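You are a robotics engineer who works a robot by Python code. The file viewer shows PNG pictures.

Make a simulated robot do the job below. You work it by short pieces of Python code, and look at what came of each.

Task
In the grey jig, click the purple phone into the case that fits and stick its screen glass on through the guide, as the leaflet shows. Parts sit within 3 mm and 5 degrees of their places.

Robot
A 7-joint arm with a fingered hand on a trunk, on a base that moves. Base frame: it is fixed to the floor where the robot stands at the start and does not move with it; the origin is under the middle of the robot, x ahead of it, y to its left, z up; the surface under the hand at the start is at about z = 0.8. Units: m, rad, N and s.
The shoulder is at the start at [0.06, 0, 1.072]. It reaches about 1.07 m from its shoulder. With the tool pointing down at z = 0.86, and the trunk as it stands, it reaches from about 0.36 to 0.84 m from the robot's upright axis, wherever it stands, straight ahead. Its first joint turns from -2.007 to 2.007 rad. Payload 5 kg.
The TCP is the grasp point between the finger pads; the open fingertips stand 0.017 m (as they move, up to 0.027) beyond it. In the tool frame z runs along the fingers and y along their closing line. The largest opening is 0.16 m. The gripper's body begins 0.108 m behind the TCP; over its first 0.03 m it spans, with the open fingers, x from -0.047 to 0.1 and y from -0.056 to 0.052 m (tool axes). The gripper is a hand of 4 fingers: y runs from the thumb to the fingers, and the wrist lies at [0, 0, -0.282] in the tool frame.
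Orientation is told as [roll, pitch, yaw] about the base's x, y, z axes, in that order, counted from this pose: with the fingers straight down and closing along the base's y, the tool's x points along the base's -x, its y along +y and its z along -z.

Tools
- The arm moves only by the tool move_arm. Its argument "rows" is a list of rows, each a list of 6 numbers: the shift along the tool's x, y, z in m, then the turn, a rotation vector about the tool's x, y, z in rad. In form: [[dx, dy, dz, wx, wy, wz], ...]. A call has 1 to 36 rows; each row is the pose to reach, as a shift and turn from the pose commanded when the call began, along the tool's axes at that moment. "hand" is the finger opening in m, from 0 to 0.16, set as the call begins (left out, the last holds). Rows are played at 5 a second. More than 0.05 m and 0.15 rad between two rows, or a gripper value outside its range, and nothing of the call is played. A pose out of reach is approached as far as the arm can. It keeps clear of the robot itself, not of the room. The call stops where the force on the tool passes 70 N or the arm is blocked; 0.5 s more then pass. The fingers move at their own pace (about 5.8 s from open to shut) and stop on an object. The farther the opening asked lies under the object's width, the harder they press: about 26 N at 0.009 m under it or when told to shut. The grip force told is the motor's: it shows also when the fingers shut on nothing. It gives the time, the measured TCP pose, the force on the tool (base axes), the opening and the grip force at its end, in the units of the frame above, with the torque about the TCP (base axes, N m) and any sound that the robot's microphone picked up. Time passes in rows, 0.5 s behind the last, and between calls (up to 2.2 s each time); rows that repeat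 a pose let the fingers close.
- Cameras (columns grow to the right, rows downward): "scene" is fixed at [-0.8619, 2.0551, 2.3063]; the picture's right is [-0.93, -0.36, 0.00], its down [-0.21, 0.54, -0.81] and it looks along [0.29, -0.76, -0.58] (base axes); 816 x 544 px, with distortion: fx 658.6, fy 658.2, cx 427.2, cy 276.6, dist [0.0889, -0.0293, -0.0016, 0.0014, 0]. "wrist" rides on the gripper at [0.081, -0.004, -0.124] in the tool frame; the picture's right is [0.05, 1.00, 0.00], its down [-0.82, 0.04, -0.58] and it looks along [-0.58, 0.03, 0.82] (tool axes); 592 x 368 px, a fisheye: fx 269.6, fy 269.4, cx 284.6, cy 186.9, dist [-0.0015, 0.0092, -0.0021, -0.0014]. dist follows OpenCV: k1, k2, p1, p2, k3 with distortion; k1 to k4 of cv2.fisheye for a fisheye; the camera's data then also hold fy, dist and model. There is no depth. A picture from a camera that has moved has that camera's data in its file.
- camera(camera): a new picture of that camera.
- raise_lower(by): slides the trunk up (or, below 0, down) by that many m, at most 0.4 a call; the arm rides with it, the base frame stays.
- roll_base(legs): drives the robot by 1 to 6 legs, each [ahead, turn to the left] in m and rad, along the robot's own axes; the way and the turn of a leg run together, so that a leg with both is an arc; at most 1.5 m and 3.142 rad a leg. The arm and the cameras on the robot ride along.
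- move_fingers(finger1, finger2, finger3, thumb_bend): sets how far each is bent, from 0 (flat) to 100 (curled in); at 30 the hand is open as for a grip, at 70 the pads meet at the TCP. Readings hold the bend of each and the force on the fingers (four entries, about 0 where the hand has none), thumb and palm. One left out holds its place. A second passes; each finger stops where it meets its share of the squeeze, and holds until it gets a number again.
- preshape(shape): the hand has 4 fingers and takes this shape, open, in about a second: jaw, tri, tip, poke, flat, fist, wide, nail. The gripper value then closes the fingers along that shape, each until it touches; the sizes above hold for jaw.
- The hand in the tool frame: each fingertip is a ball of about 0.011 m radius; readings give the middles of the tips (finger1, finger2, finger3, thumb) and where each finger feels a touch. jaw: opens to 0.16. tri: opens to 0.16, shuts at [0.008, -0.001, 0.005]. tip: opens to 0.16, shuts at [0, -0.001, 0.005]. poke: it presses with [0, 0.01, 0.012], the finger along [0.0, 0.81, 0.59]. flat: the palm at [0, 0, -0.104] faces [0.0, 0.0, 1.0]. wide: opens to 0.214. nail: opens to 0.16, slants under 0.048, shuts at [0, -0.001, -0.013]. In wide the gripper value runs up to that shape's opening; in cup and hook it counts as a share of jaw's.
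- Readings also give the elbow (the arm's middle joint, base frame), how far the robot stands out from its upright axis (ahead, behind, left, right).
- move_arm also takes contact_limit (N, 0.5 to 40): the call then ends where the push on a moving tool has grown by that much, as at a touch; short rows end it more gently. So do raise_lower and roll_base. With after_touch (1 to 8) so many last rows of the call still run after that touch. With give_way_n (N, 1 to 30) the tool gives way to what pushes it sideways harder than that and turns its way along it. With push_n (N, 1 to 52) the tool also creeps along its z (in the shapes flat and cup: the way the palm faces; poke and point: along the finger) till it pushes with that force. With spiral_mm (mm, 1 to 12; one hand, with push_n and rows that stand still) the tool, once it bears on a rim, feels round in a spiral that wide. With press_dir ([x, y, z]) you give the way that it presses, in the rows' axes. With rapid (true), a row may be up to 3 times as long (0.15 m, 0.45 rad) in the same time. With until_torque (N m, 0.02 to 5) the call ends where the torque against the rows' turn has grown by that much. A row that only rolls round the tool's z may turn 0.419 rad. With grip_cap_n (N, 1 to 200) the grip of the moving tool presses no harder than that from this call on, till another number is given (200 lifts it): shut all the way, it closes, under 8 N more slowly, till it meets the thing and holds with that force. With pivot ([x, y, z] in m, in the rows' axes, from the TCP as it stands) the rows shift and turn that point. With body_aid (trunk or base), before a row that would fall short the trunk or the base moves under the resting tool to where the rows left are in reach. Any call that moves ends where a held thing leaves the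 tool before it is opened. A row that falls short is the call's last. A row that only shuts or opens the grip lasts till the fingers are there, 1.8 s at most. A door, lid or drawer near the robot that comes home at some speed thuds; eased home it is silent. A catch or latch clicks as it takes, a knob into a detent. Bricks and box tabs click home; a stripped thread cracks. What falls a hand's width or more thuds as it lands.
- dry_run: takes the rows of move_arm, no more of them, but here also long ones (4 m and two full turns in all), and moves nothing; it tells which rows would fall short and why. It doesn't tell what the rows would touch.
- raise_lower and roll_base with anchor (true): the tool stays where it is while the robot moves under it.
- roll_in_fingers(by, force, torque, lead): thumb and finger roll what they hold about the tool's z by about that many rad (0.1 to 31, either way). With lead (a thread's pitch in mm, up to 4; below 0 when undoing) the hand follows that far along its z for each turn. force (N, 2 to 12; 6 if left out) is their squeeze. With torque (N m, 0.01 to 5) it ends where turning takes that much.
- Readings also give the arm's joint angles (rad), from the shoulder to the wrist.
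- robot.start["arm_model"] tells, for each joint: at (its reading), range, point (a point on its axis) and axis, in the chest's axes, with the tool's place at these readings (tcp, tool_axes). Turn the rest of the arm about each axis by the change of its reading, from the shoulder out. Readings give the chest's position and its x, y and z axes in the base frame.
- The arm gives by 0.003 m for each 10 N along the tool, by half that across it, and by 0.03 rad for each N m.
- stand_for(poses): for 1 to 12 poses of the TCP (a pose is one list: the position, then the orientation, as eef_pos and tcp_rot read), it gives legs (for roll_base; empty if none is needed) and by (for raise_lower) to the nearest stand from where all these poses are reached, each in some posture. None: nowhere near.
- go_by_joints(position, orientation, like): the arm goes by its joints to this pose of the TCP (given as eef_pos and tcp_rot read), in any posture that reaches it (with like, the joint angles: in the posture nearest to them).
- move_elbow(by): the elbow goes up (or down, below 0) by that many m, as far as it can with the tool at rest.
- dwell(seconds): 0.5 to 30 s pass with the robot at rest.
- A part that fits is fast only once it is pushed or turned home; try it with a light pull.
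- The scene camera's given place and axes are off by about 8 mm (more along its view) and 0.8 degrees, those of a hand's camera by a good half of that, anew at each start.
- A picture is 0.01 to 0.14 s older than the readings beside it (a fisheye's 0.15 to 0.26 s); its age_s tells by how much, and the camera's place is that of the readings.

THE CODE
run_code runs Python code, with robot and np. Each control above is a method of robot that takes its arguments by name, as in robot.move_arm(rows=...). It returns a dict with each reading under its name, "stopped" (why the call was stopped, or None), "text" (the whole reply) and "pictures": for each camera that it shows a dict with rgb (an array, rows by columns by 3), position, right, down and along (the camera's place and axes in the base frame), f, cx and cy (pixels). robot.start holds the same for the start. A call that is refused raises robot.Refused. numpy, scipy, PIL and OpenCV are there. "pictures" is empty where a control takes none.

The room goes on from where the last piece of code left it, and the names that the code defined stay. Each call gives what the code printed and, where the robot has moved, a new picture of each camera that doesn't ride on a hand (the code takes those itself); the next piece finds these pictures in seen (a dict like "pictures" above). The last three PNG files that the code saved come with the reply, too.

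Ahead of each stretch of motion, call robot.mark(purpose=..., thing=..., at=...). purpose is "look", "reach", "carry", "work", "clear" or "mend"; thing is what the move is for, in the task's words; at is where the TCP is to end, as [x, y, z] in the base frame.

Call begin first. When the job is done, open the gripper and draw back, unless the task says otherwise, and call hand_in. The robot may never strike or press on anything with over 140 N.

Request:
begin()

```text
The code runs in /workdir/runs/start0.
time_s: 0.0
eef_pos: [0.571, 0.06, 1.1374]
tcp_rot: [0.0, 0.001, -0.002]
contact_force: [0.6, -0.1, -0.6]
moment: [-0.01, 0.02, 0.04]
finger_gap: 0.1599
grasp_force: 0.2
shape: jaw
bend: [30.0, 30.0, 30.0, 30.0]
finger forces: [0.0, 0.0, 0.1, 0.1, 0.0, 0.0]
fingertips: [[0.0296, 0.0897, 0.0065], [0.0005, 0.0901, 0.0069], [-0.0294, 0.0901, 0.0073], [0.0001, -0.092, 0.0047]]
joint angles: [0.021, 0.213, 0.168, 1.517, -0.552, 1.696, -1.939]
elbow: [0.1787, 0.0077, 1.4423]
trunk travel left (down, up): [-0.681, 0.309]
robot x, y, heading: [-0.0022, -0.0004, -0.003]
stands out: [0.63, 0.302, 0.345, 0.345]
chest position: [0.0005, 0.0008, 1.0715]
chest axes: [[1.0, 0.0, -0.0001], [0.0, 1.0, -0.0001], [0.0001, 0.0001, 1.0]]
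at 0 s; pictures: scene
```

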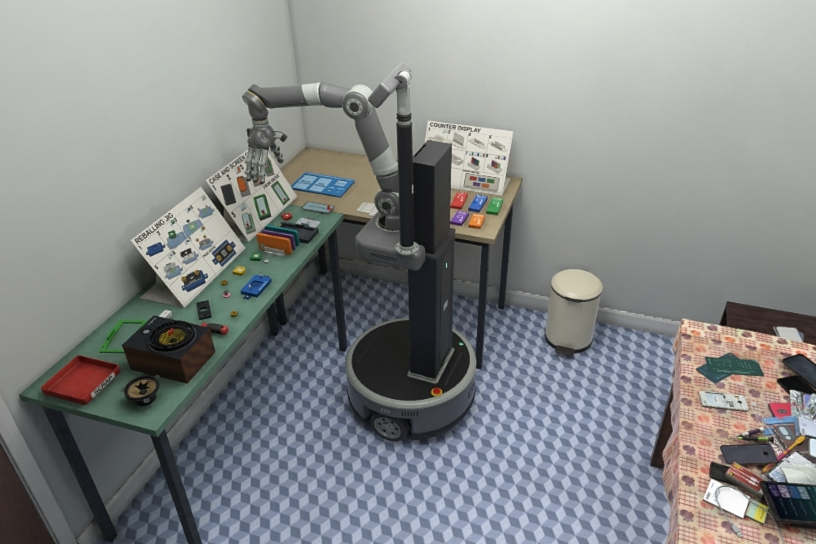

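```python
from PIL import Image
import cv2, json
print({k:v for k,v in robot.start.items() if k not in('pictures','text')})
w=robot.camera(camera='wrist'); s=robot.camera(camera='scene')
pw=w['pictures']['wrist']; ps=s['pictures']['scene']
print({k:v for k,v in pw.items() if k!='rgb'}); print({k:v for k,v in ps.items() if k!='rgb'})
Image.fromarray(pw['rgb']).resize((1776,1104),Image.LANCZOS).save('w0.png')
Image.fromarray(ps['rgb']).crop((180,120,400,320)).resize((1320,1200),Image.LANCZOS).save('s0.png')
Image.fromarray(ps['rgb']).crop((20,170,300,440)).resize((1400,1350),Image.LANCZOS).save('s1.png')
```

```text
{'stopped': None, 'time_s': 0.0, 'eef_pos': [0.571, 0.06, 1.1374], 'tcp_rot': [0.0, 0.001, -0.002], 'contact_force': [0.6, -0.1, -0.6], 'moment': [-0.01, 0.02, 0.04], 'finger_gap': 0.1599, 'grasp_force': 0.2, 'shape': 'jaw', 'bend': [30.0, 30.0, 30.0, 30.0], 'finger forces': [0.0, 0.0, 0.1, 0.1, 0.0, 0.0], 'fingertips': [[0.0296, 0.0897, 0.0065], [0.0005, 0.0901, 0.0069], [-0.0294, 0.0901, 0.0073], [0.0001, -0.092, 0.0047]], 'joint angles': [0.021, 0.213, 0.168, 1.517, -0.552, 1.696, -1.939], 'elbow': [0.1787, 0.0077, 1.4423], 'trunk travel left (down, up)': [-0.681, 0.309], 'robot x, y, heading': [-0.0022, -0.0004, -0.003], 'stands out': [0.63, 0.302, 0.345, 0.345], 'chest position': [0.0005, 0.0008, 1.0715], 'chest axes': [[1.0, 0.0, -0.0001], [0.0, 1.0, -0.0001], [0.0001, 0.0001, 1.0]], 'arm_model': {'at': [0.02025, 0.2131, 0.16685, 1.51721, -0.55152, 1.69646, -1.93836], 'range': [[-1.95477, 1.95477], [-0.31416, 2.70526], [-2.56563, 2.56563], [0.03491, 2.56563], [-2.86234, 2.86234], [-2.86234, 2.86234], [-3.00197, 3.00197]], 'point': [[0.0599, -0.0001, -0.0999], [0.0599, -0.0001, 0.0001], [0.0845, -0.0006, 0.1135], [0.18, 0.004, 0.3699], [0.3092, 0.0219, 0.3894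], [0.5703, 0.061, 0.3477], [0.5704, 0.061, 0.2777]], 'axis': [[0.0001, 0.0001, -1.0], [0.0203, 0.9998, 0.0001], [0.2115, -0.0044, 0.9774], [-0.1423, 0.9892, 0.0352], [0.9769, 0.146, -0.1559], [0.3114, 0.8081, -0.5], [0.0002, 0.0002, -1.0]], 'slides': [False, False, False, False, False, False, False], 'tcp': [0.5704, 0.061, 0.0659], 'tool_axes': [[-1.0, 0.0001, -0.0002], [0.0001, 1.0, 0.0002], [0.0002, 0.0002, -1.0]]}}
{'position': array([0.4898, 0.0577, 1.2604]), 'right': array([-0.0505,  0.9988, -0.0018]), 'down': array([0.8152, 0.0423, 0.5777]), 'along': array([ 0.577 ,  0.0277, -0.8163]), 'f': 269.6, 'cx': 284.6, 'cy': 186.9, 'fy': 269.4, 'dist': array([-0.0015,  0.0092, -0.0021, -0.0014]), 'model': 'fisheye', 'age_s': 0.184}
{'position': array([-0.8619,  2.0551,  2.3063]), 'right': array([-0.9326, -0.3609,  0.    ]), 'down': array([-0.2108,  0.5447, -0.8117]), 'along': array([ 0.2929, -0.757 , -0.5841]), 'f': 658.6, 'cx': 427.2, 'cy': 276.6, 'fy': 658.2, 'dist': array([ 0.0889, -0.0293, -0.0016,  0.0014,  0.    ]), 'model': 'radial', 'age_s': 0.094}
at 0 s; pictures: w0.png, s0.png, s1.png
```

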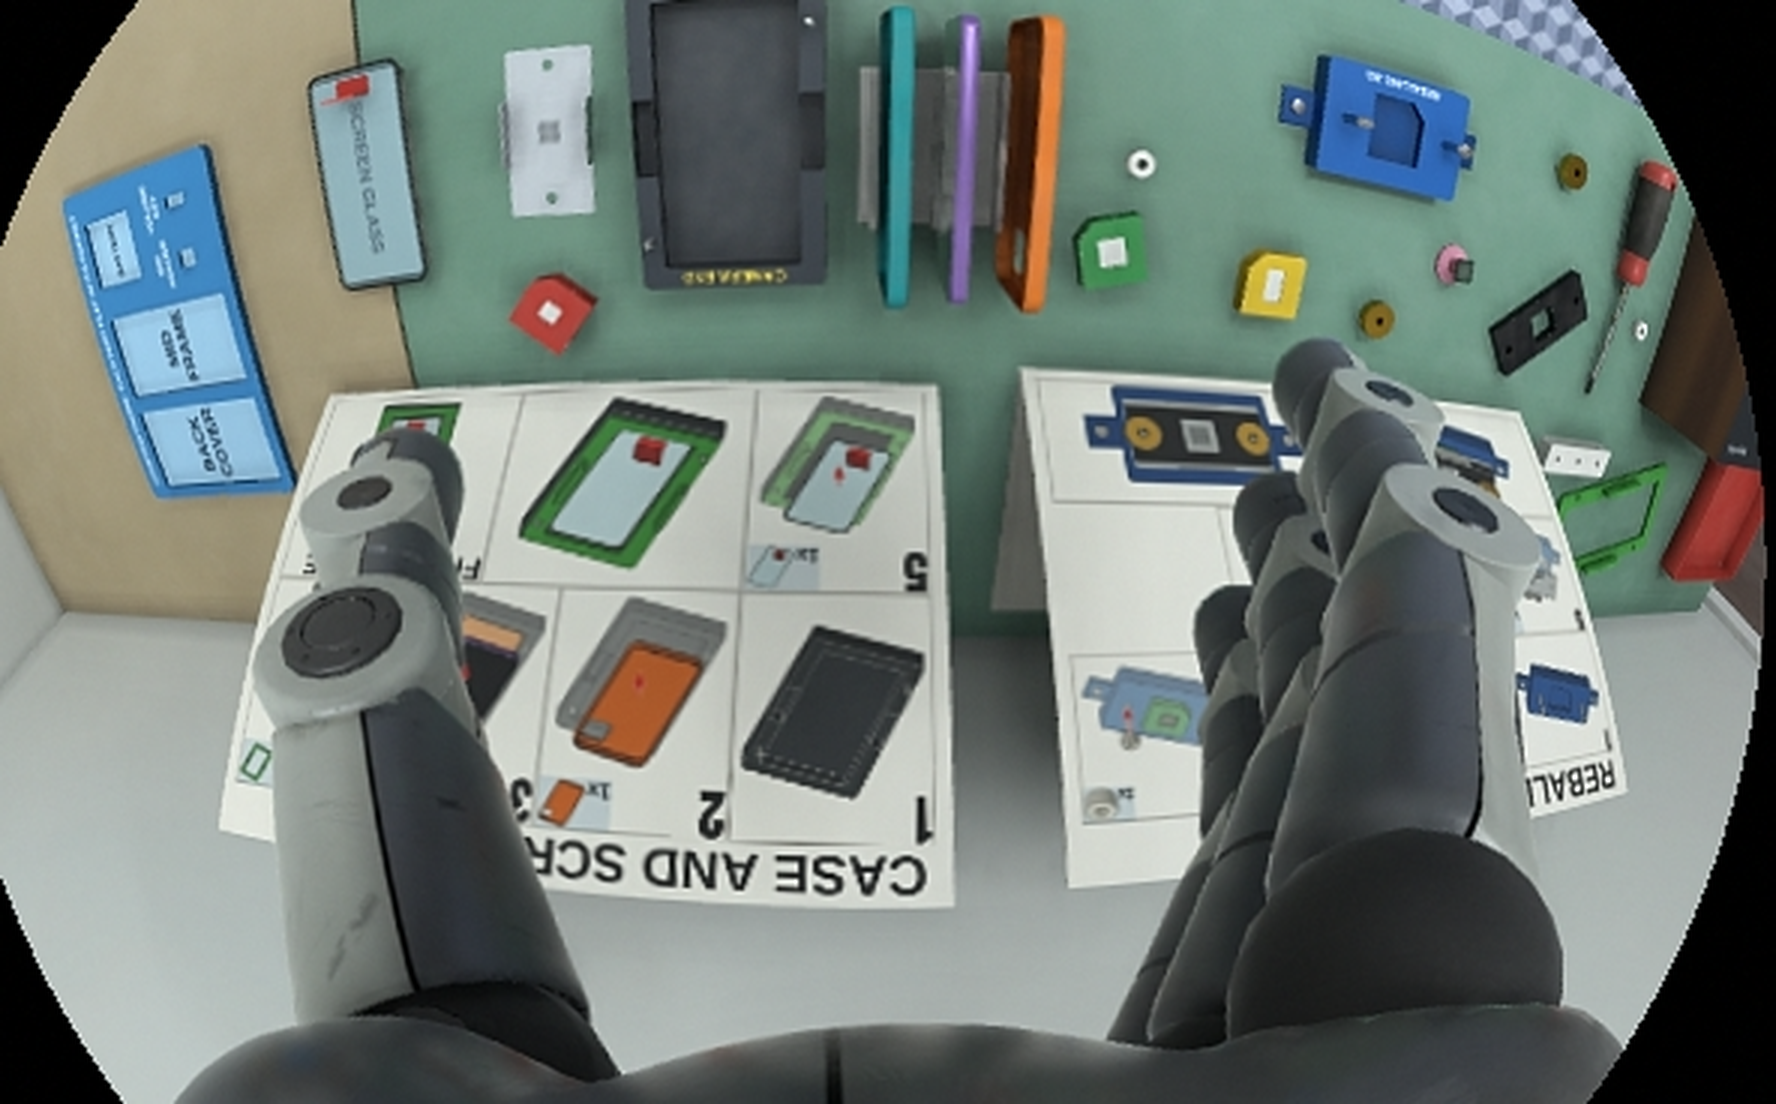

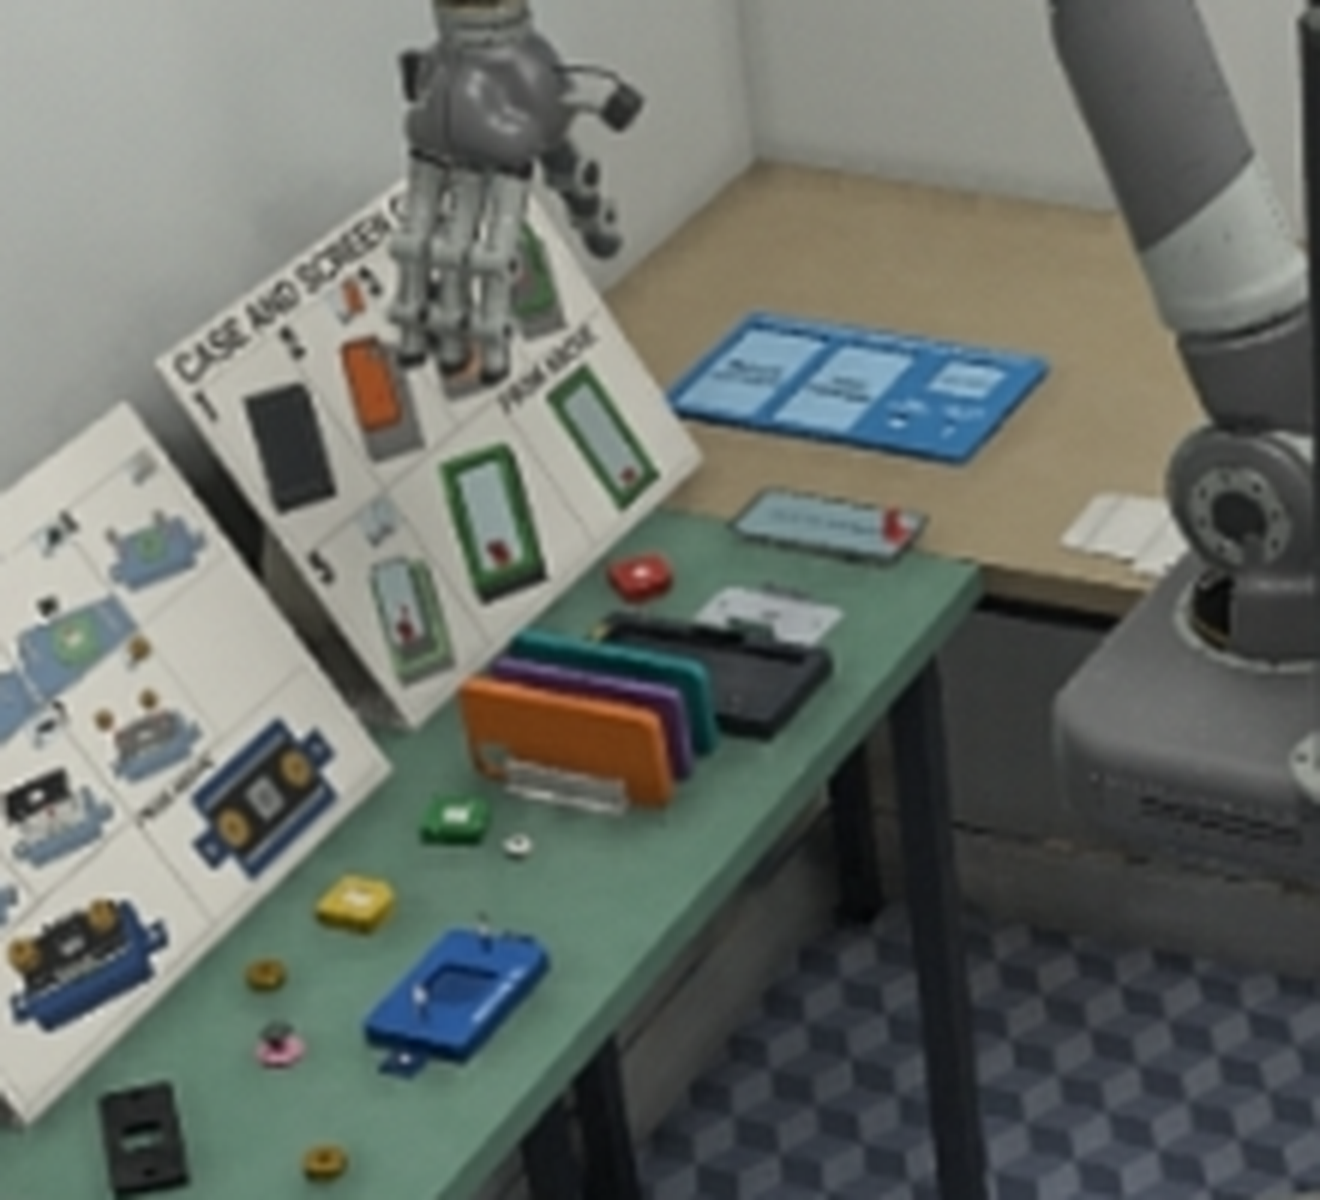

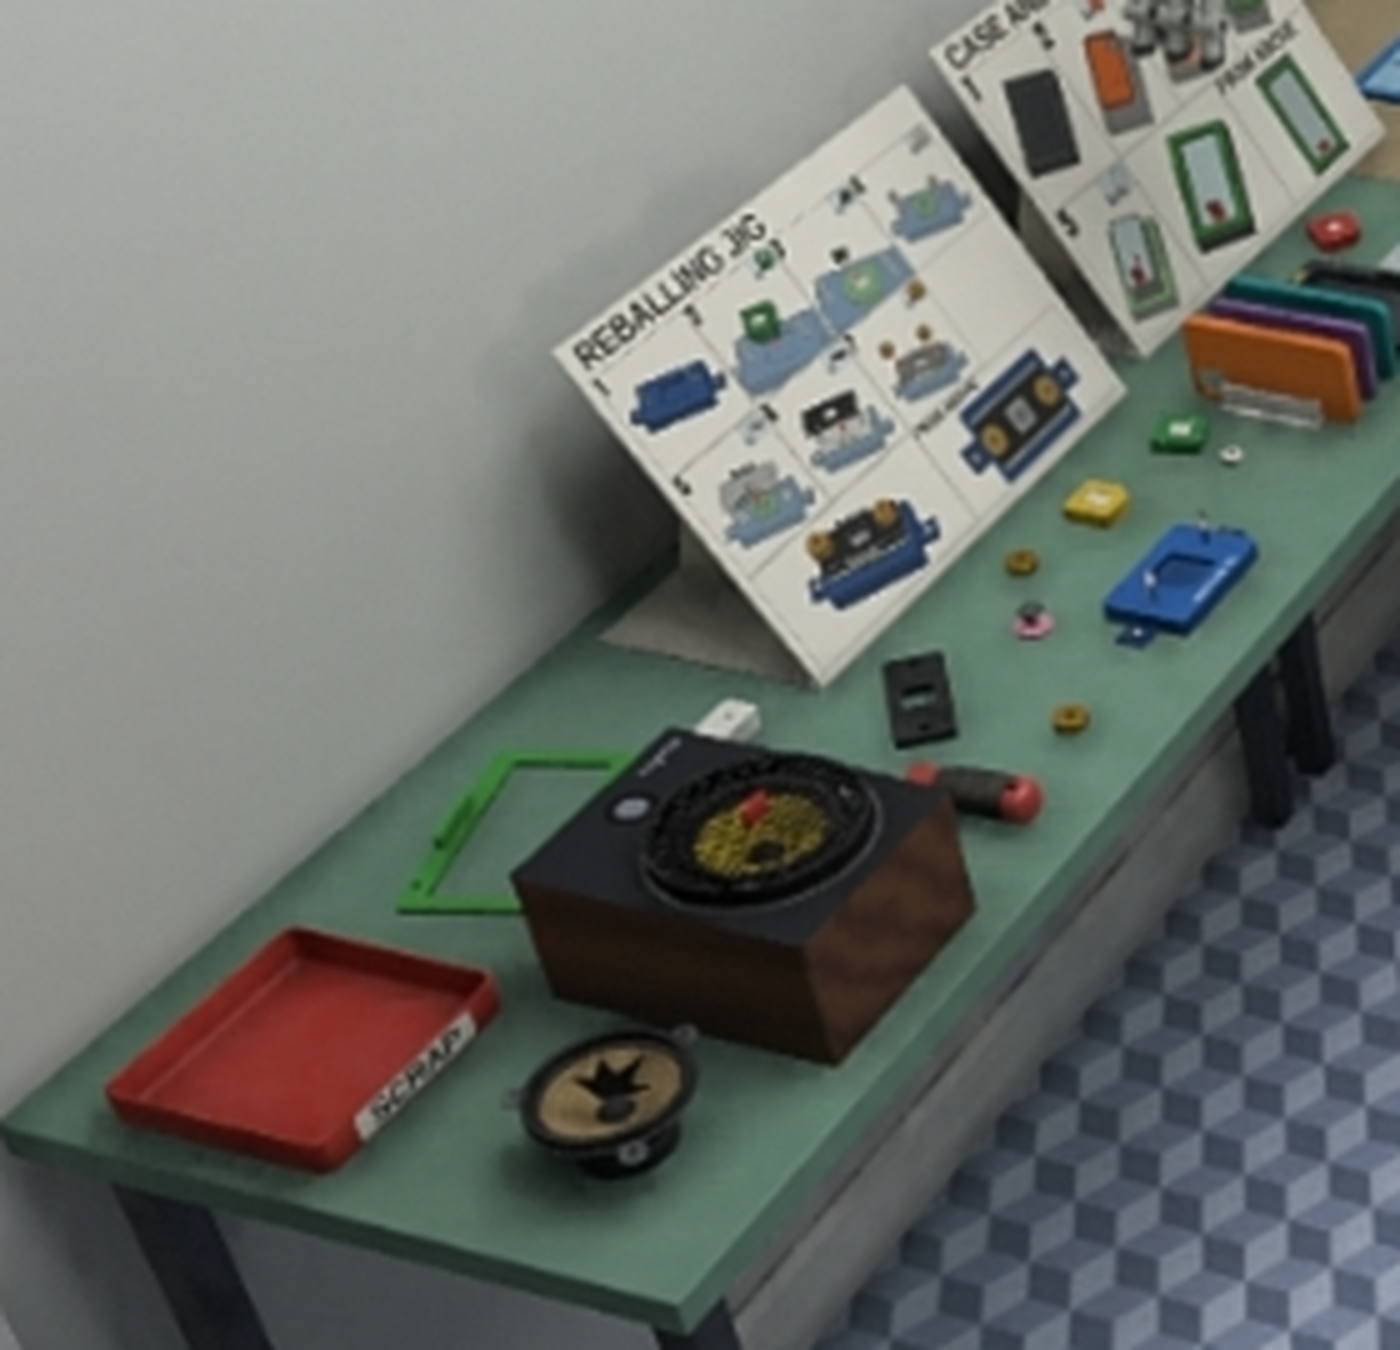

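```python
from scipy.spatial.transform import Rotation as Rot
R0=np.diag([-1.,1.,-1.])
def Rof(rpy): return Rot.from_euler('xyz',rpy).as_matrix()@R0
def rpyof(R): return Rot.from_matrix(R@R0.T).as_euler('xyz')
def shot(cam='wrist',n=4):
    ims=[]
    for i in range(n):
        r=robot.camera(camera=cam); p=r['pictures'][cam]; ims.append(p['rgb'].astype(np.float32))
    p=dict(p); p['rgb']=np.clip(np.mean(ims,0)+.5,0,255).astype(np.uint8); p['std']=float(np.std(ims,0).mean()); p['r']={k:v for k,v in r.items() if k!='pictures'}
    return p
def camR(p): return np.array([p['right'],p['down'],p['along']])
def proj(p,P):
    P=np.asarray(P,float); sh=P.shape[:-1]
    c=(P.reshape(-1,3)-p['position'])@camR(p).T
    d=p['dist']
    if p['model']=='fisheye':
        r=np.hypot(c[:,0],c[:,1]); th=np.arctan2(r,c[:,2])
        td=th*(1+d[0]*th**2+d[1]*th**4+d[2]*th**6+d[3]*th**8)
        s=td/np.maximum(r,1e-12); x=c[:,0]*s; y=c[:,1]*s
    else:
        a=c[:,0]/c[:,2]; b=c[:,1]/c[:,2]; r2=a*a+b*b
        k=1+d[0]*r2+d[1]*r2**2+d[4]*r2**3
        x=a*k+2*d[2]*a*b+d[3]*(r2+2*a*a); y=b*k+d[2]*(r2+2*b*b)+2*d[3]*a*b
    return np.stack([p['f']*x+p['cx'],p['fy']*y+p['cy']],-1).reshape(sh+(2,))
def ray(p,uv):
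    K=np.array([[p['f'],0,p['cx']],[0,p['fy'],p['cy']],[0,0,1]])
    if p['model']=='fisheye':
        x=(uv[0]-p['cx'])/p['f']; y=(uv[1]-p['cy'])/p['fy']; td=np.hypot(x,y); th=td; d=p['dist']
        for i in range(20): th=td/(1+d[0]*th**2+d[1]*th**4+d[2]*th**6+d[3]*th**8)
        v=np.array([x/max(td,1e-12)*np.sin(th),y/max(td,1e-12)*np.sin(th),np.cos(th)])
    else:
        q=cv2.undistortPoints(np.array([[uv]],float),K,np.array(p['dist']))[0,0]; v=np.array([q[0],q[1],1]); v/=np.linalg.norm(v)
    return camR(p).T@v
def onz(p,uv,z):
    d=ray(p,uv); return p['position']+d*(z-p['position'][2])/d[2]
def tri(obs):
    A=np.zeros((3,3));b=np.zeros(3)
    for p,uv in obs:
        d=ray(p,uv);M=np.eye(3)-np.outer(d,d);A+=M;b+=M@p['position']
    X=np.linalg.solve(A,b); return X,[np.round(proj(p,X)-uv,1) for p,uv in obs]
def plane_view(p,o,u,v,W,H,res):
    o,u,v=map(np.array,(o,u,v))
    jj,ii=np.meshgrid(np.arange(W),np.arange(H))
    P=o+jj[...,None]*res*u+ii[...,None]*res*v
    m=proj(p,P).astype(np.float32)
    return cv2.remap(p['rgb'],m[...,0],m[...,1],cv2.INTER_CUBIC)
def top(p,x0,x1,y0,y1,z,res=0.0003,grid=0.01,gam=1.0):
    # picture up = +x, left = +y
    W=int((y1-y0)/res);H=int((x1-x0)/res)
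    im=plane_view(p,[x1,y1,z],[0,-1,0],[-1,0,0],W,H,res)
    im=(255*(im/255.)**gam).astype(np.uint8)
    if grid:
        for x in np.arange(np.ceil(x0/grid)*grid,x1,grid):
            i=int(round((x1-x)/res)); cv2.line(im,(0,i),(8,i),(255,255,0),1); cv2.putText(im,'%.2f'%x,(10,i+4),0,0.4,(255,255,0),1)
            for y in np.arange(np.ceil(y0/grid)*grid,y1,grid):
                j=int(round((y1-y)/res)); cv2.circle(im,(j,i),1,(255,255,0),-1)
        for k,y in enumerate(np.arange(np.ceil(y0/grid)*grid,y1,grid)):
            j=int(round((y1-y)/res)); cv2.line(im,(j,0),(j,8),(255,255,0),1); cv2.putText(im,'%.2f'%y,(j-16,20+12*(k%2)),0,0.4,(255,255,0),1)
    return im
def look(p,target,fov=40,W=1200,H=900,up=(0,0,1),gam=1.0):
    a=np.array(target)-p['position']; a/=np.linalg.norm(a); r=np.cross(a,up); r/=np.linalg.norm(r); d=np.cross(a,r)
    f=W/2/np.tan(np.radians(fov/2))
    im=plane_view(p,p['position']+a-r*W/2/f-d*H/2/f,r,d,W,H,1/f)
    return (255*(im/255.)**gam).astype(np.uint8)
def save(im,n): Image.fromarray(im).save(n)
def crop(p,u0,v0,u1,v1,k=8,gam=1.0,pts=None,ticks=True):
    im=cv2.resize(p['rgb'][v0:v1,u0:u1],None,fx=k,fy=k,interpolation=cv2.INTER_CUBIC)
    im=(255*(im/255.)**gam).astype(np.uint8)
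    if ticks:
        for u in range((u0+9)//10*10,u1,10):
            j=int((u-u0+.5)*k); cv2.line(im,(j,0),(j,6),(255,255,0),1); 
            if k>=4 or u%50==0: cv2.putText(im,str(u),(j-10,18),0,0.35,(255,255,0),1)
        for v in range((v0+9)//10*10,v1,10):
            j=int((v-v0+.5)*k); cv2.line(im,(0,j),(6,j),(255,255,0),1); cv2.putText(im,str(v),(8,j+4),0,0.35,(255,255,0),1)
    if pts is not None:
        for q in proj(p,np.array(pts)).reshape(-1,2):
            cv2.circle(im,(int((q[0]-u0+.5)*k),int((q[1]-v0+.5)*k)),1,(255,0,255),-1)
    return im
W0=shot('wrist',6); S0=shot('scene',6); print(W0['std'],S0['std']); print(W0['r'])
for n,uv in dict(ll=(938/3,385/3),lr=(331/3,395/3),jig=(730/3,130/3),glass=(368/3,175/3),guide=(1610/3,520/3)).items(): print(n,onz(W0,uv,0.8))
print(tri([(W0,(938/3-.33,385/3-.33)),(S0,(180+412/6-.42,120+730/6-.42))]))
print(tri([(W0,(1141/3-.33,163/3-.33)),(S0,(180+516/6-.42,120+845/6-.42))]))
print(tri([(W0,(1377/3-.33,320/3-.33)),(S0,(180+265/6-.42,120+973/6-.42))]))
save(look(W0,W0['position']+ray(W0,(200,210)),fov=65,W=1500,H=1100),'a.png')
save(top(W0,0.40,0.70,-0.28,0.18,0.8,res=0.0003,gam=0.8),'b.png')
save(top(S0,0.35,0.95,0.4,1.2,0.8,res=0.0006,grid=0.05),'c.png')
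```

```text
5.095219612121582 0.6628661751747131
{'stopped': None, 'text': 'taken', 'taken': ''}
ll [0.68032581 0.11831908 0.8       ]
lr [ 0.69096006 -0.3029791   0.8       ]
jig [ 0.52974993 -0.00905392  0.8       ]
glass [ 0.54031919 -0.23968697  0.8       ]
guide [0.7304052 0.7908764 0.8      ]
(array([0.69174107, 0.12216802, 0.78714744]), [array([1.1, 3.3]), array([1.6, 0.5])])
(array([0.53652705, 0.22811466, 0.79599694]), [array([1.9, 4.4]), array([2.2, 0.3])])
(array([0.60426427, 0.41770041, 0.79916772]), [array([0.8, 2.8]), array([1.5, 0.6])])
at 0 s; pictures: a.png, b.png, c.png
```

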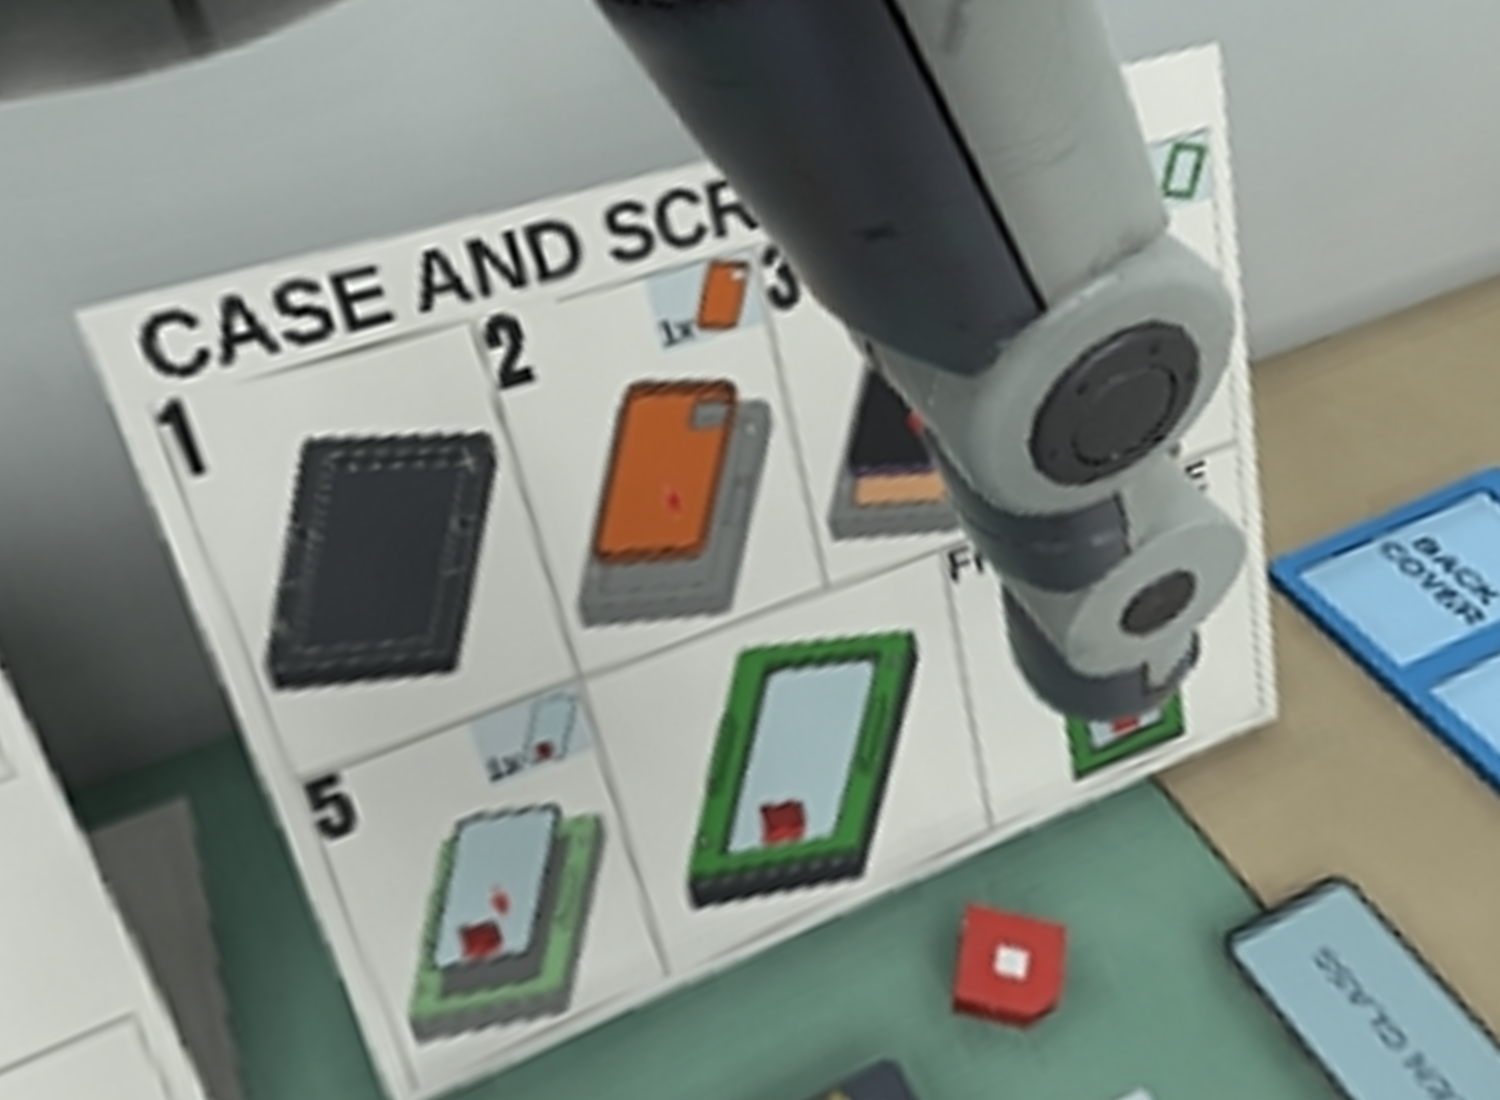

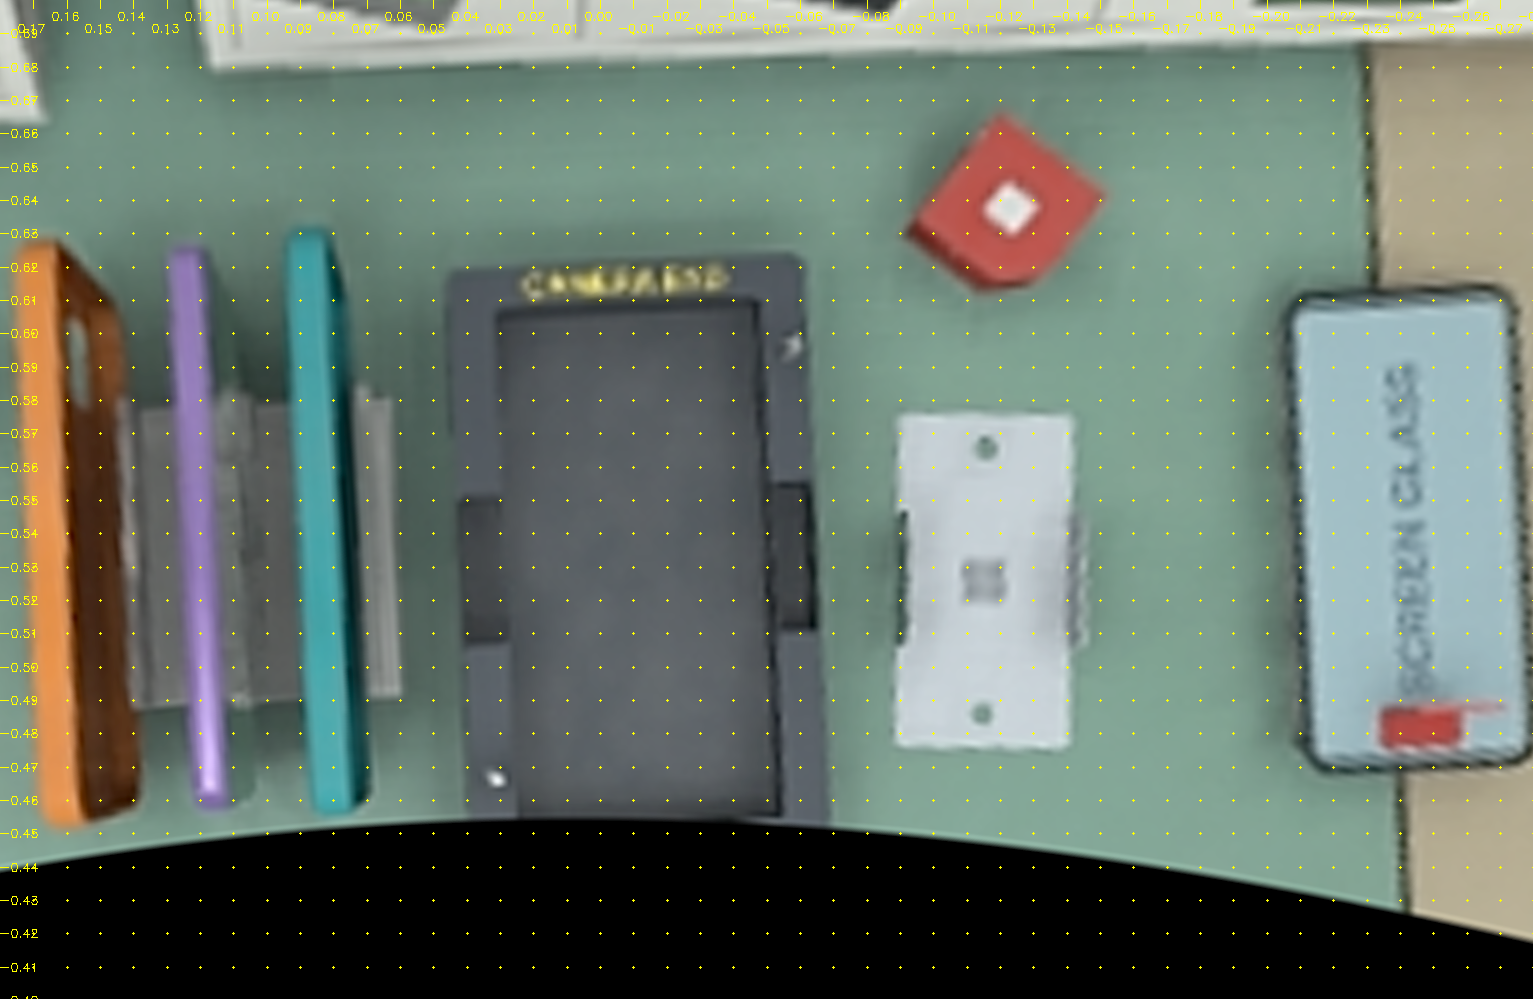

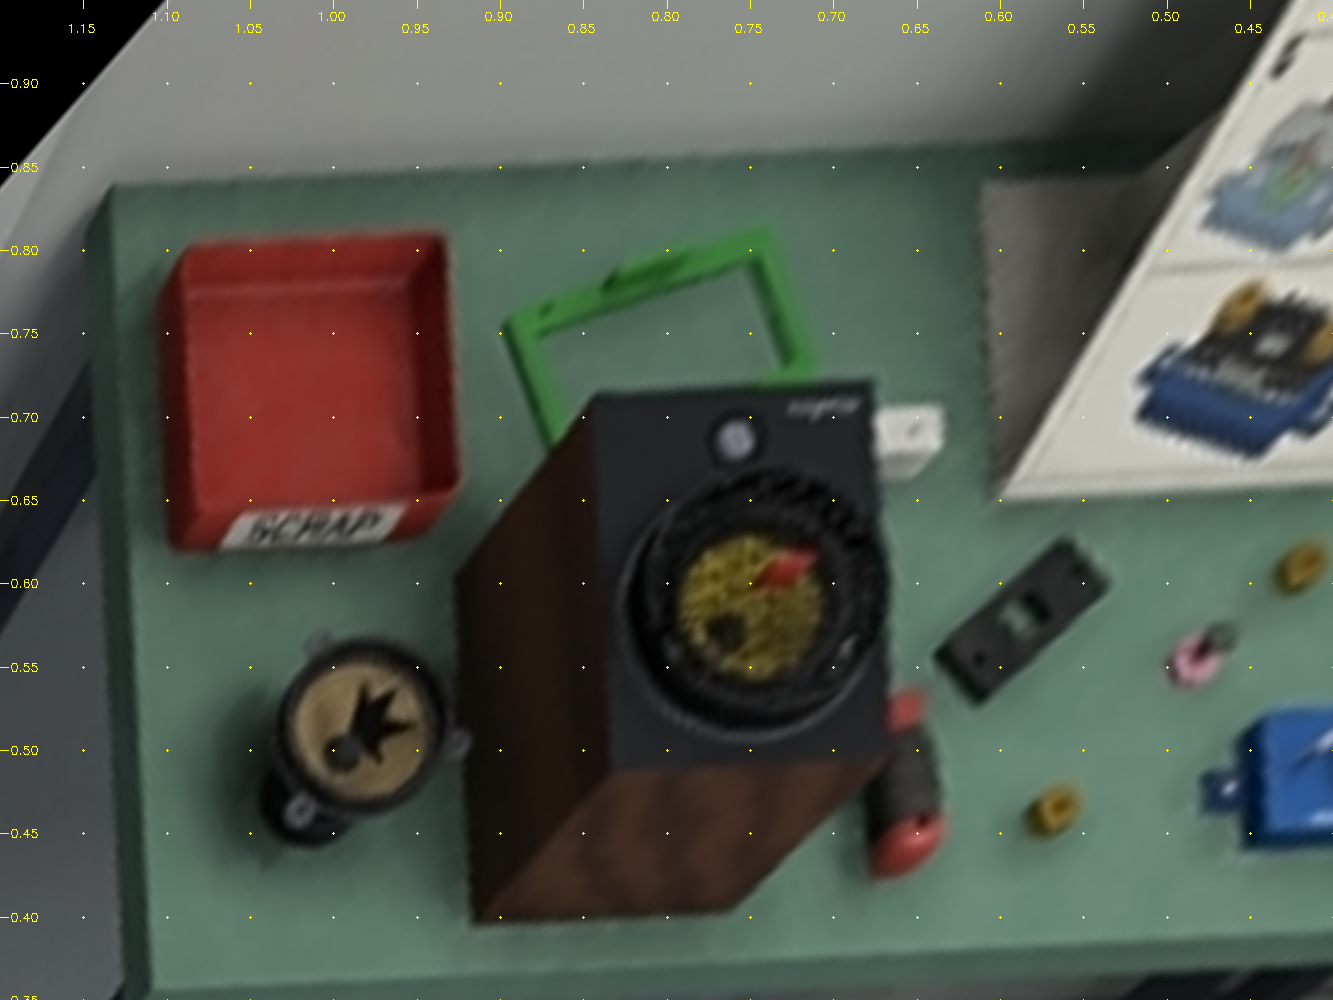

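```python
from scipy.spatial.transform import Slerp
CMD={'p':np.array([0.571,0.061,1.1374]),'R':Rof([0,0,0])}
def rows_for(poses,p0=None,R0_=None):
    p0=CMD['p'] if p0 is None else p0; R0_=CMD['R'] if R0_ is None else R0_
    return [list(map(float,np.r_[R0_.T@(p-p0),Rot.from_matrix(R0_.T@R).as_rotvec()])) for p,R in poses]
def Rx(a): return Rot.from_rotvec([a,0,0]).as_matrix()
def Ry(a): return Rot.from_rotvec([0,a,0]).as_matrix()
def Rz(a): return Rot.from_rotvec([0,0,a]).as_matrix()
D=np.radians
for yaw in (92,-88):
    Rb=Rof([0,0,D(yaw)])
    ps_=[(np.array([0.535,0.10,1.0]),Rx(D(15))@Rb),(np.array([0.535,0.148,0.865]),Rx(D(25))@Rb),(np.array([0.535,0.148,0.97]),Rx(D(25))@Rb),(np.array([0.535,0,0.95]),Rx(D(-10))@Rb),(np.array([0.535,0.01,0.84]),Rx(D(-10))@Rb)]
    r=robot.dry_run(rows=rows_for(ps_)); print(yaw,r['text'])
save(crop(S0,230,80,310,200,k=10),'a.png')
save(crop(S0,245,195,345,265,k=14,gam=0.7),'b.png')
save(crop(W0,200,0,370,115,k=9,gam=0.7),'c.png')
```

```text
92 every row is in reach
fingertips at the last pose, as now bent (base frame): [[0.446, -0.024, 0.839], [0.445, 0.006, 0.834], [0.444, 0.035, 0.829], [0.626, 0.013, 0.836]]
-88 every row is in reach
fingertips at the last pose, as now bent (base frame): [[0.623, 0.042, 0.827], [0.624, 0.012, 0.833], [0.625, -0.018, 0.838], [0.443, 0.006, 0.837]]
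at 0 s; pictures: scene, a.png, b.png, c.png
```

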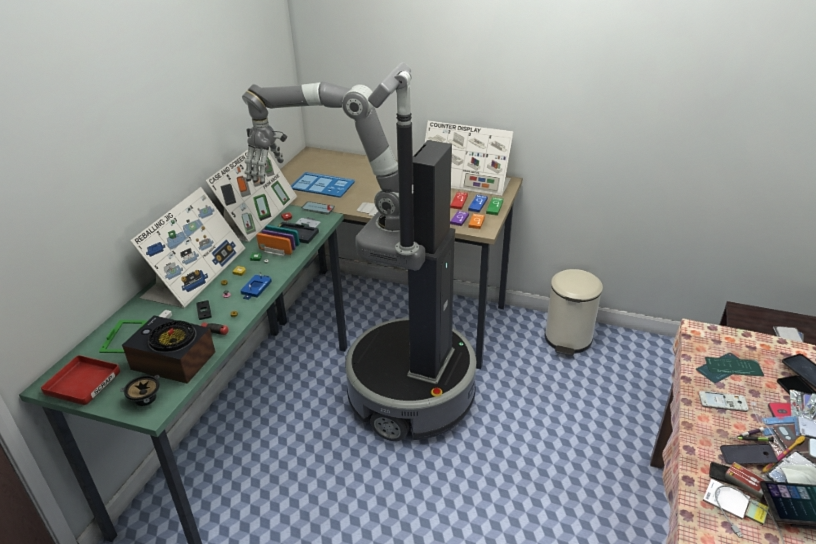

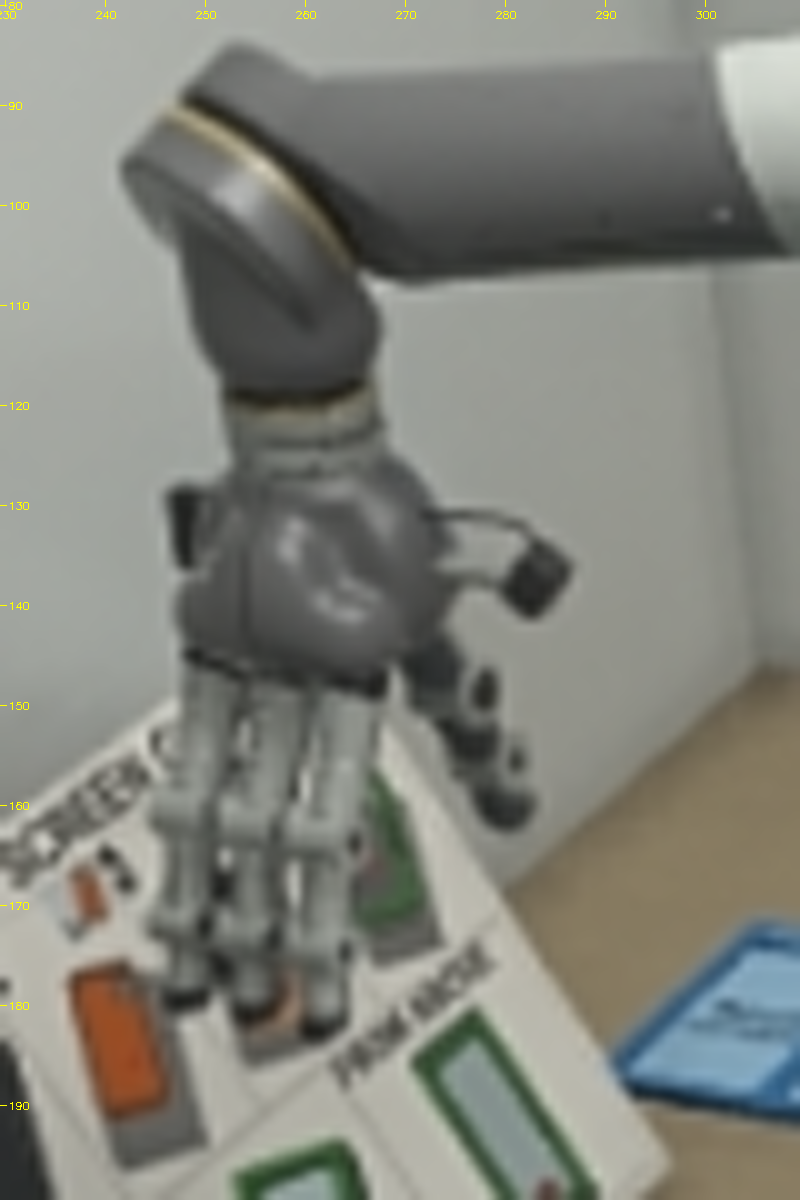

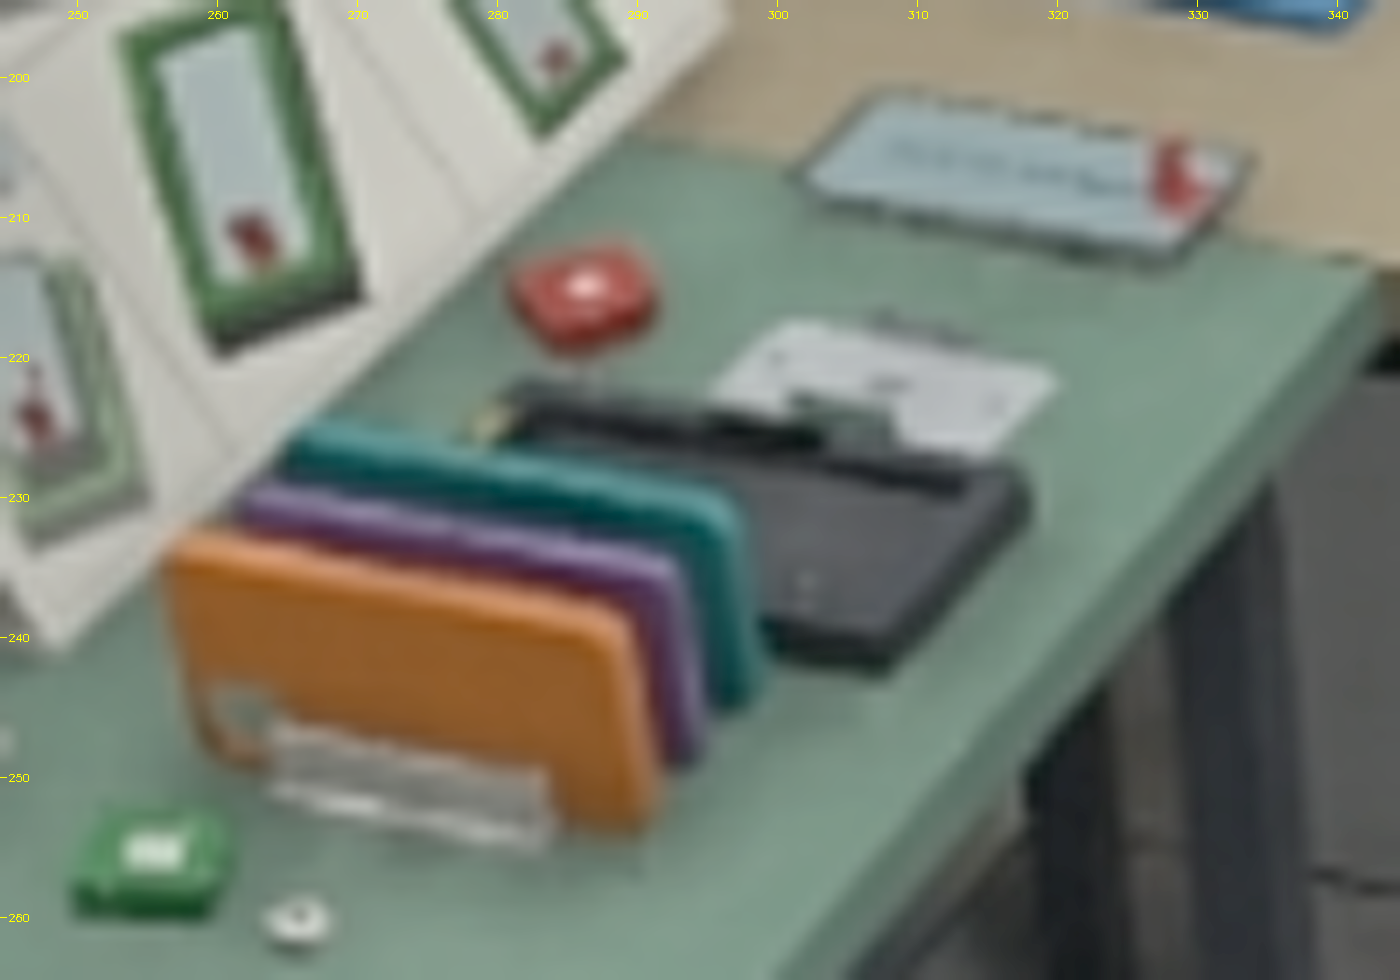

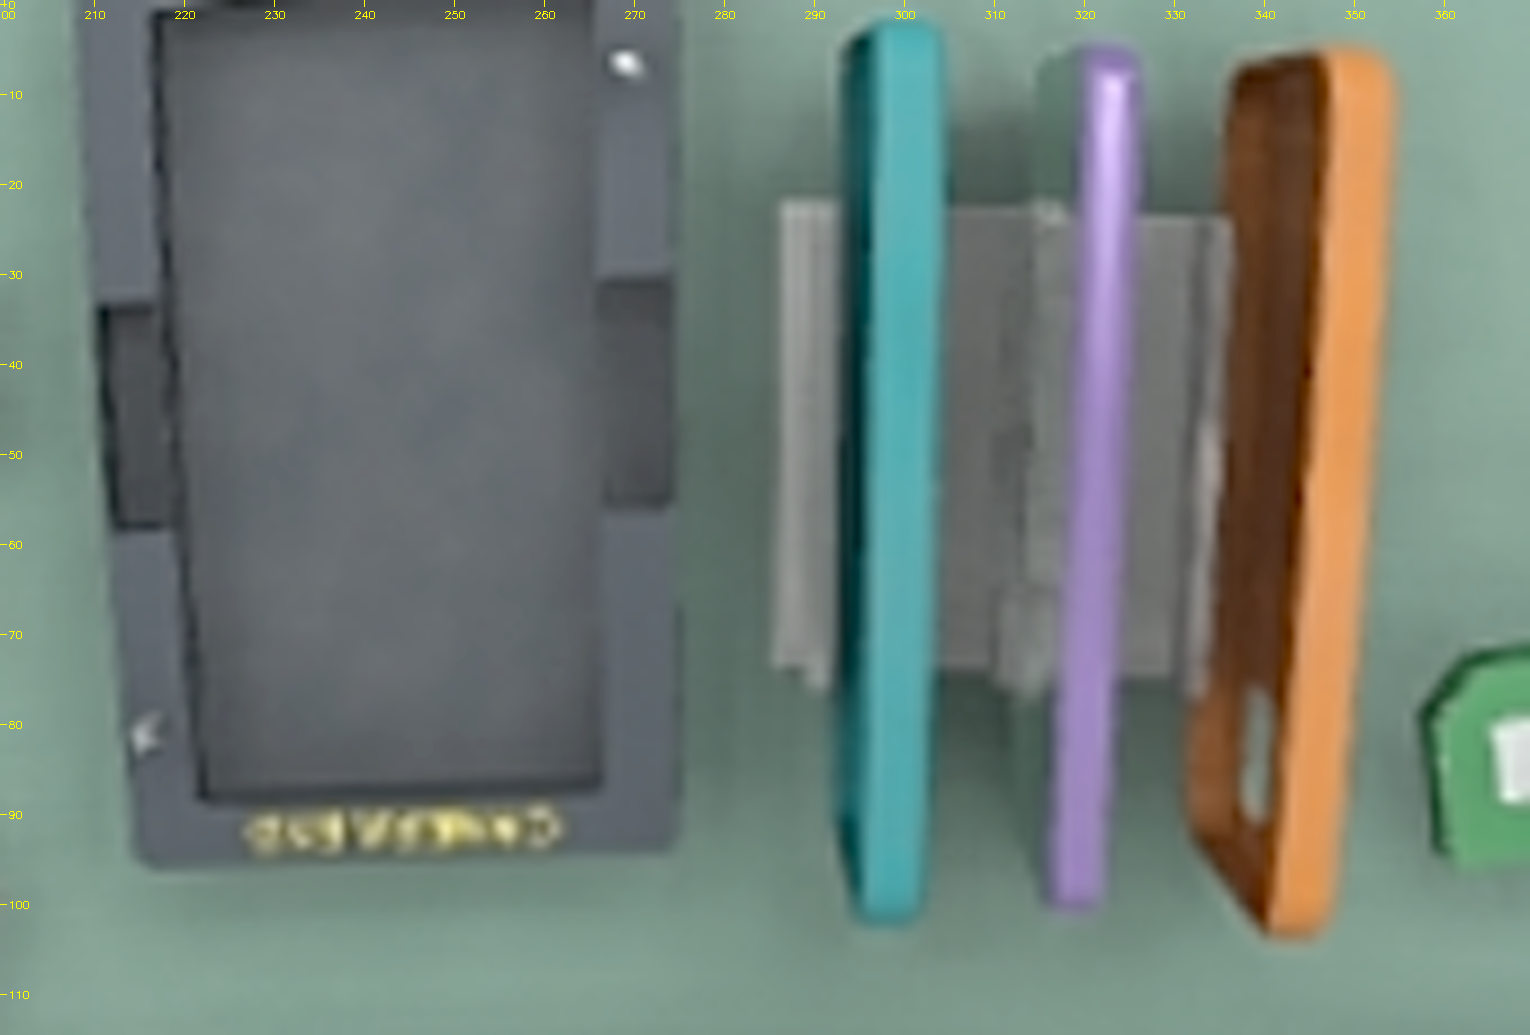

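```python
AM=robot.start['arm_model']; AT=np.array(AM['at']); RG=np.array(AM['range'])
def fk(q,chest=np.array([0.0005,0.0,1.0715]),Rc=np.eye(3),pts=False):
    R=np.eye(3);t=np.zeros(3);P=[];A=[]
    for i in range(7):
        a=np.array(AM['axis'][i]);a=a/np.linalg.norm(a);p=np.array(AM['point'][i])
        P.append(Rc@(R@p+t)+chest);A.append(Rc@R@a)
        Ri=Rot.from_rotvec(a*(q[i]-AT[i])).as_matrix(); t=R@(p-Ri@p)+t; R=R@Ri
    x=Rc@(R@np.array(AM['tcp'])+t)+chest; Rt=Rc@R@np.array(AM['tool_axes']).T
    return (x,Rt,P,A) if pts else (x,Rt)
def ik(p,R,q,**kw):
    q=np.array(q,float)
    for it in range(300):
        x,Rt,P,A=fk(q,pts=True,**kw)
        e=np.r_[p-x,0.3*Rot.from_matrix(R@Rt.T).as_rotvec()]
        if np.linalg.norm(e)<1e-4: break
        J=np.array([np.r_[np.cross(A[i],x-P[i]),0.3*A[i]] for i in range(7)]).T
        n=np.linalg.norm(e); e=e*min(1,0.02/n)
        dq=J.T@np.linalg.solve(J@J.T+1e-5*np.eye(6),e)
        bad=((q+dq<RG[:,0])|(q+dq>RG[:,1]))
        if bad.any():
            J[:,bad]=0; dq=J.T@np.linalg.solve(J@J.T+1e-5*np.eye(6),e)
        q=np.clip(q+dq,RG[:,0],RG[:,1])
    return q,np.linalg.norm(e),P[3]
for yaw in (92,-88):
    Rb=Rof([0,0,D(yaw)]);q=AT
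    for p,R in [(np.array([0.535,0.10,1.0]),Rx(D(15))@Rb),(np.array([0.535,0.148,0.865]),Rx(D(25))@Rb),(np.array([0.535,0.148,0.97]),Rx(D(25))@Rb),(np.array([0.535,0,0.95]),Rx(D(-10))@Rb),(np.array([0.535,0.01,0.84]),Rx(D(-10))@Rb)]:
        q,e,el=ik(p,R,q); print(yaw,np.round(q,2),round(e,4),np.round(el,2))
```

```text
92 [ 1.02  0.62  1.41  1.91 -0.76  1.25 -3.  ] 0.0 [ 0.21 -0.17  1.38]
92 [ 0.87  0.87  1.21  2.03 -0.79  0.84 -2.82] 0.0 [ 0.28 -0.21  1.31]
92 [ 0.99  0.75  1.41  1.96 -0.71  1.07 -2.92] 0.0 [ 0.24 -0.2   1.35]
92 [ 0.81  0.5   1.13  1.95 -1.07  1.33 -2.91] 0.0 [ 0.22 -0.12  1.4 ]
92 [ 0.66  0.69  0.97  2.02 -1.23  1.14 -2.64] 0.0 [ 0.29 -0.14  1.36]
-88 [-0.04  0.21  0.02  1.91 -0.03  1.21 -0.47] 0.0 [0.18 0.01 1.44]
-88 [ 0.03  0.44  0.11  2.03  0.38  0.85 -0.66] 0.0 [ 0.26 -0.    1.4 ]
-88 [ 0.01  0.27  0.08  1.96  0.22  1.11 -0.58] 0.0 [0.2  0.   1.43]
-88 [-0.17  0.27 -0.08  1.95 -0.49  1.11 -0.13] 0.0 [0.2  0.02 1.43]
-88 [-0.19  0.45 -0.08  2.02 -0.43  0.81  0.04] 0.0 [0.26 0.04 1.4 ]
at 0 s; pictures: none, as the robot has not moved
```

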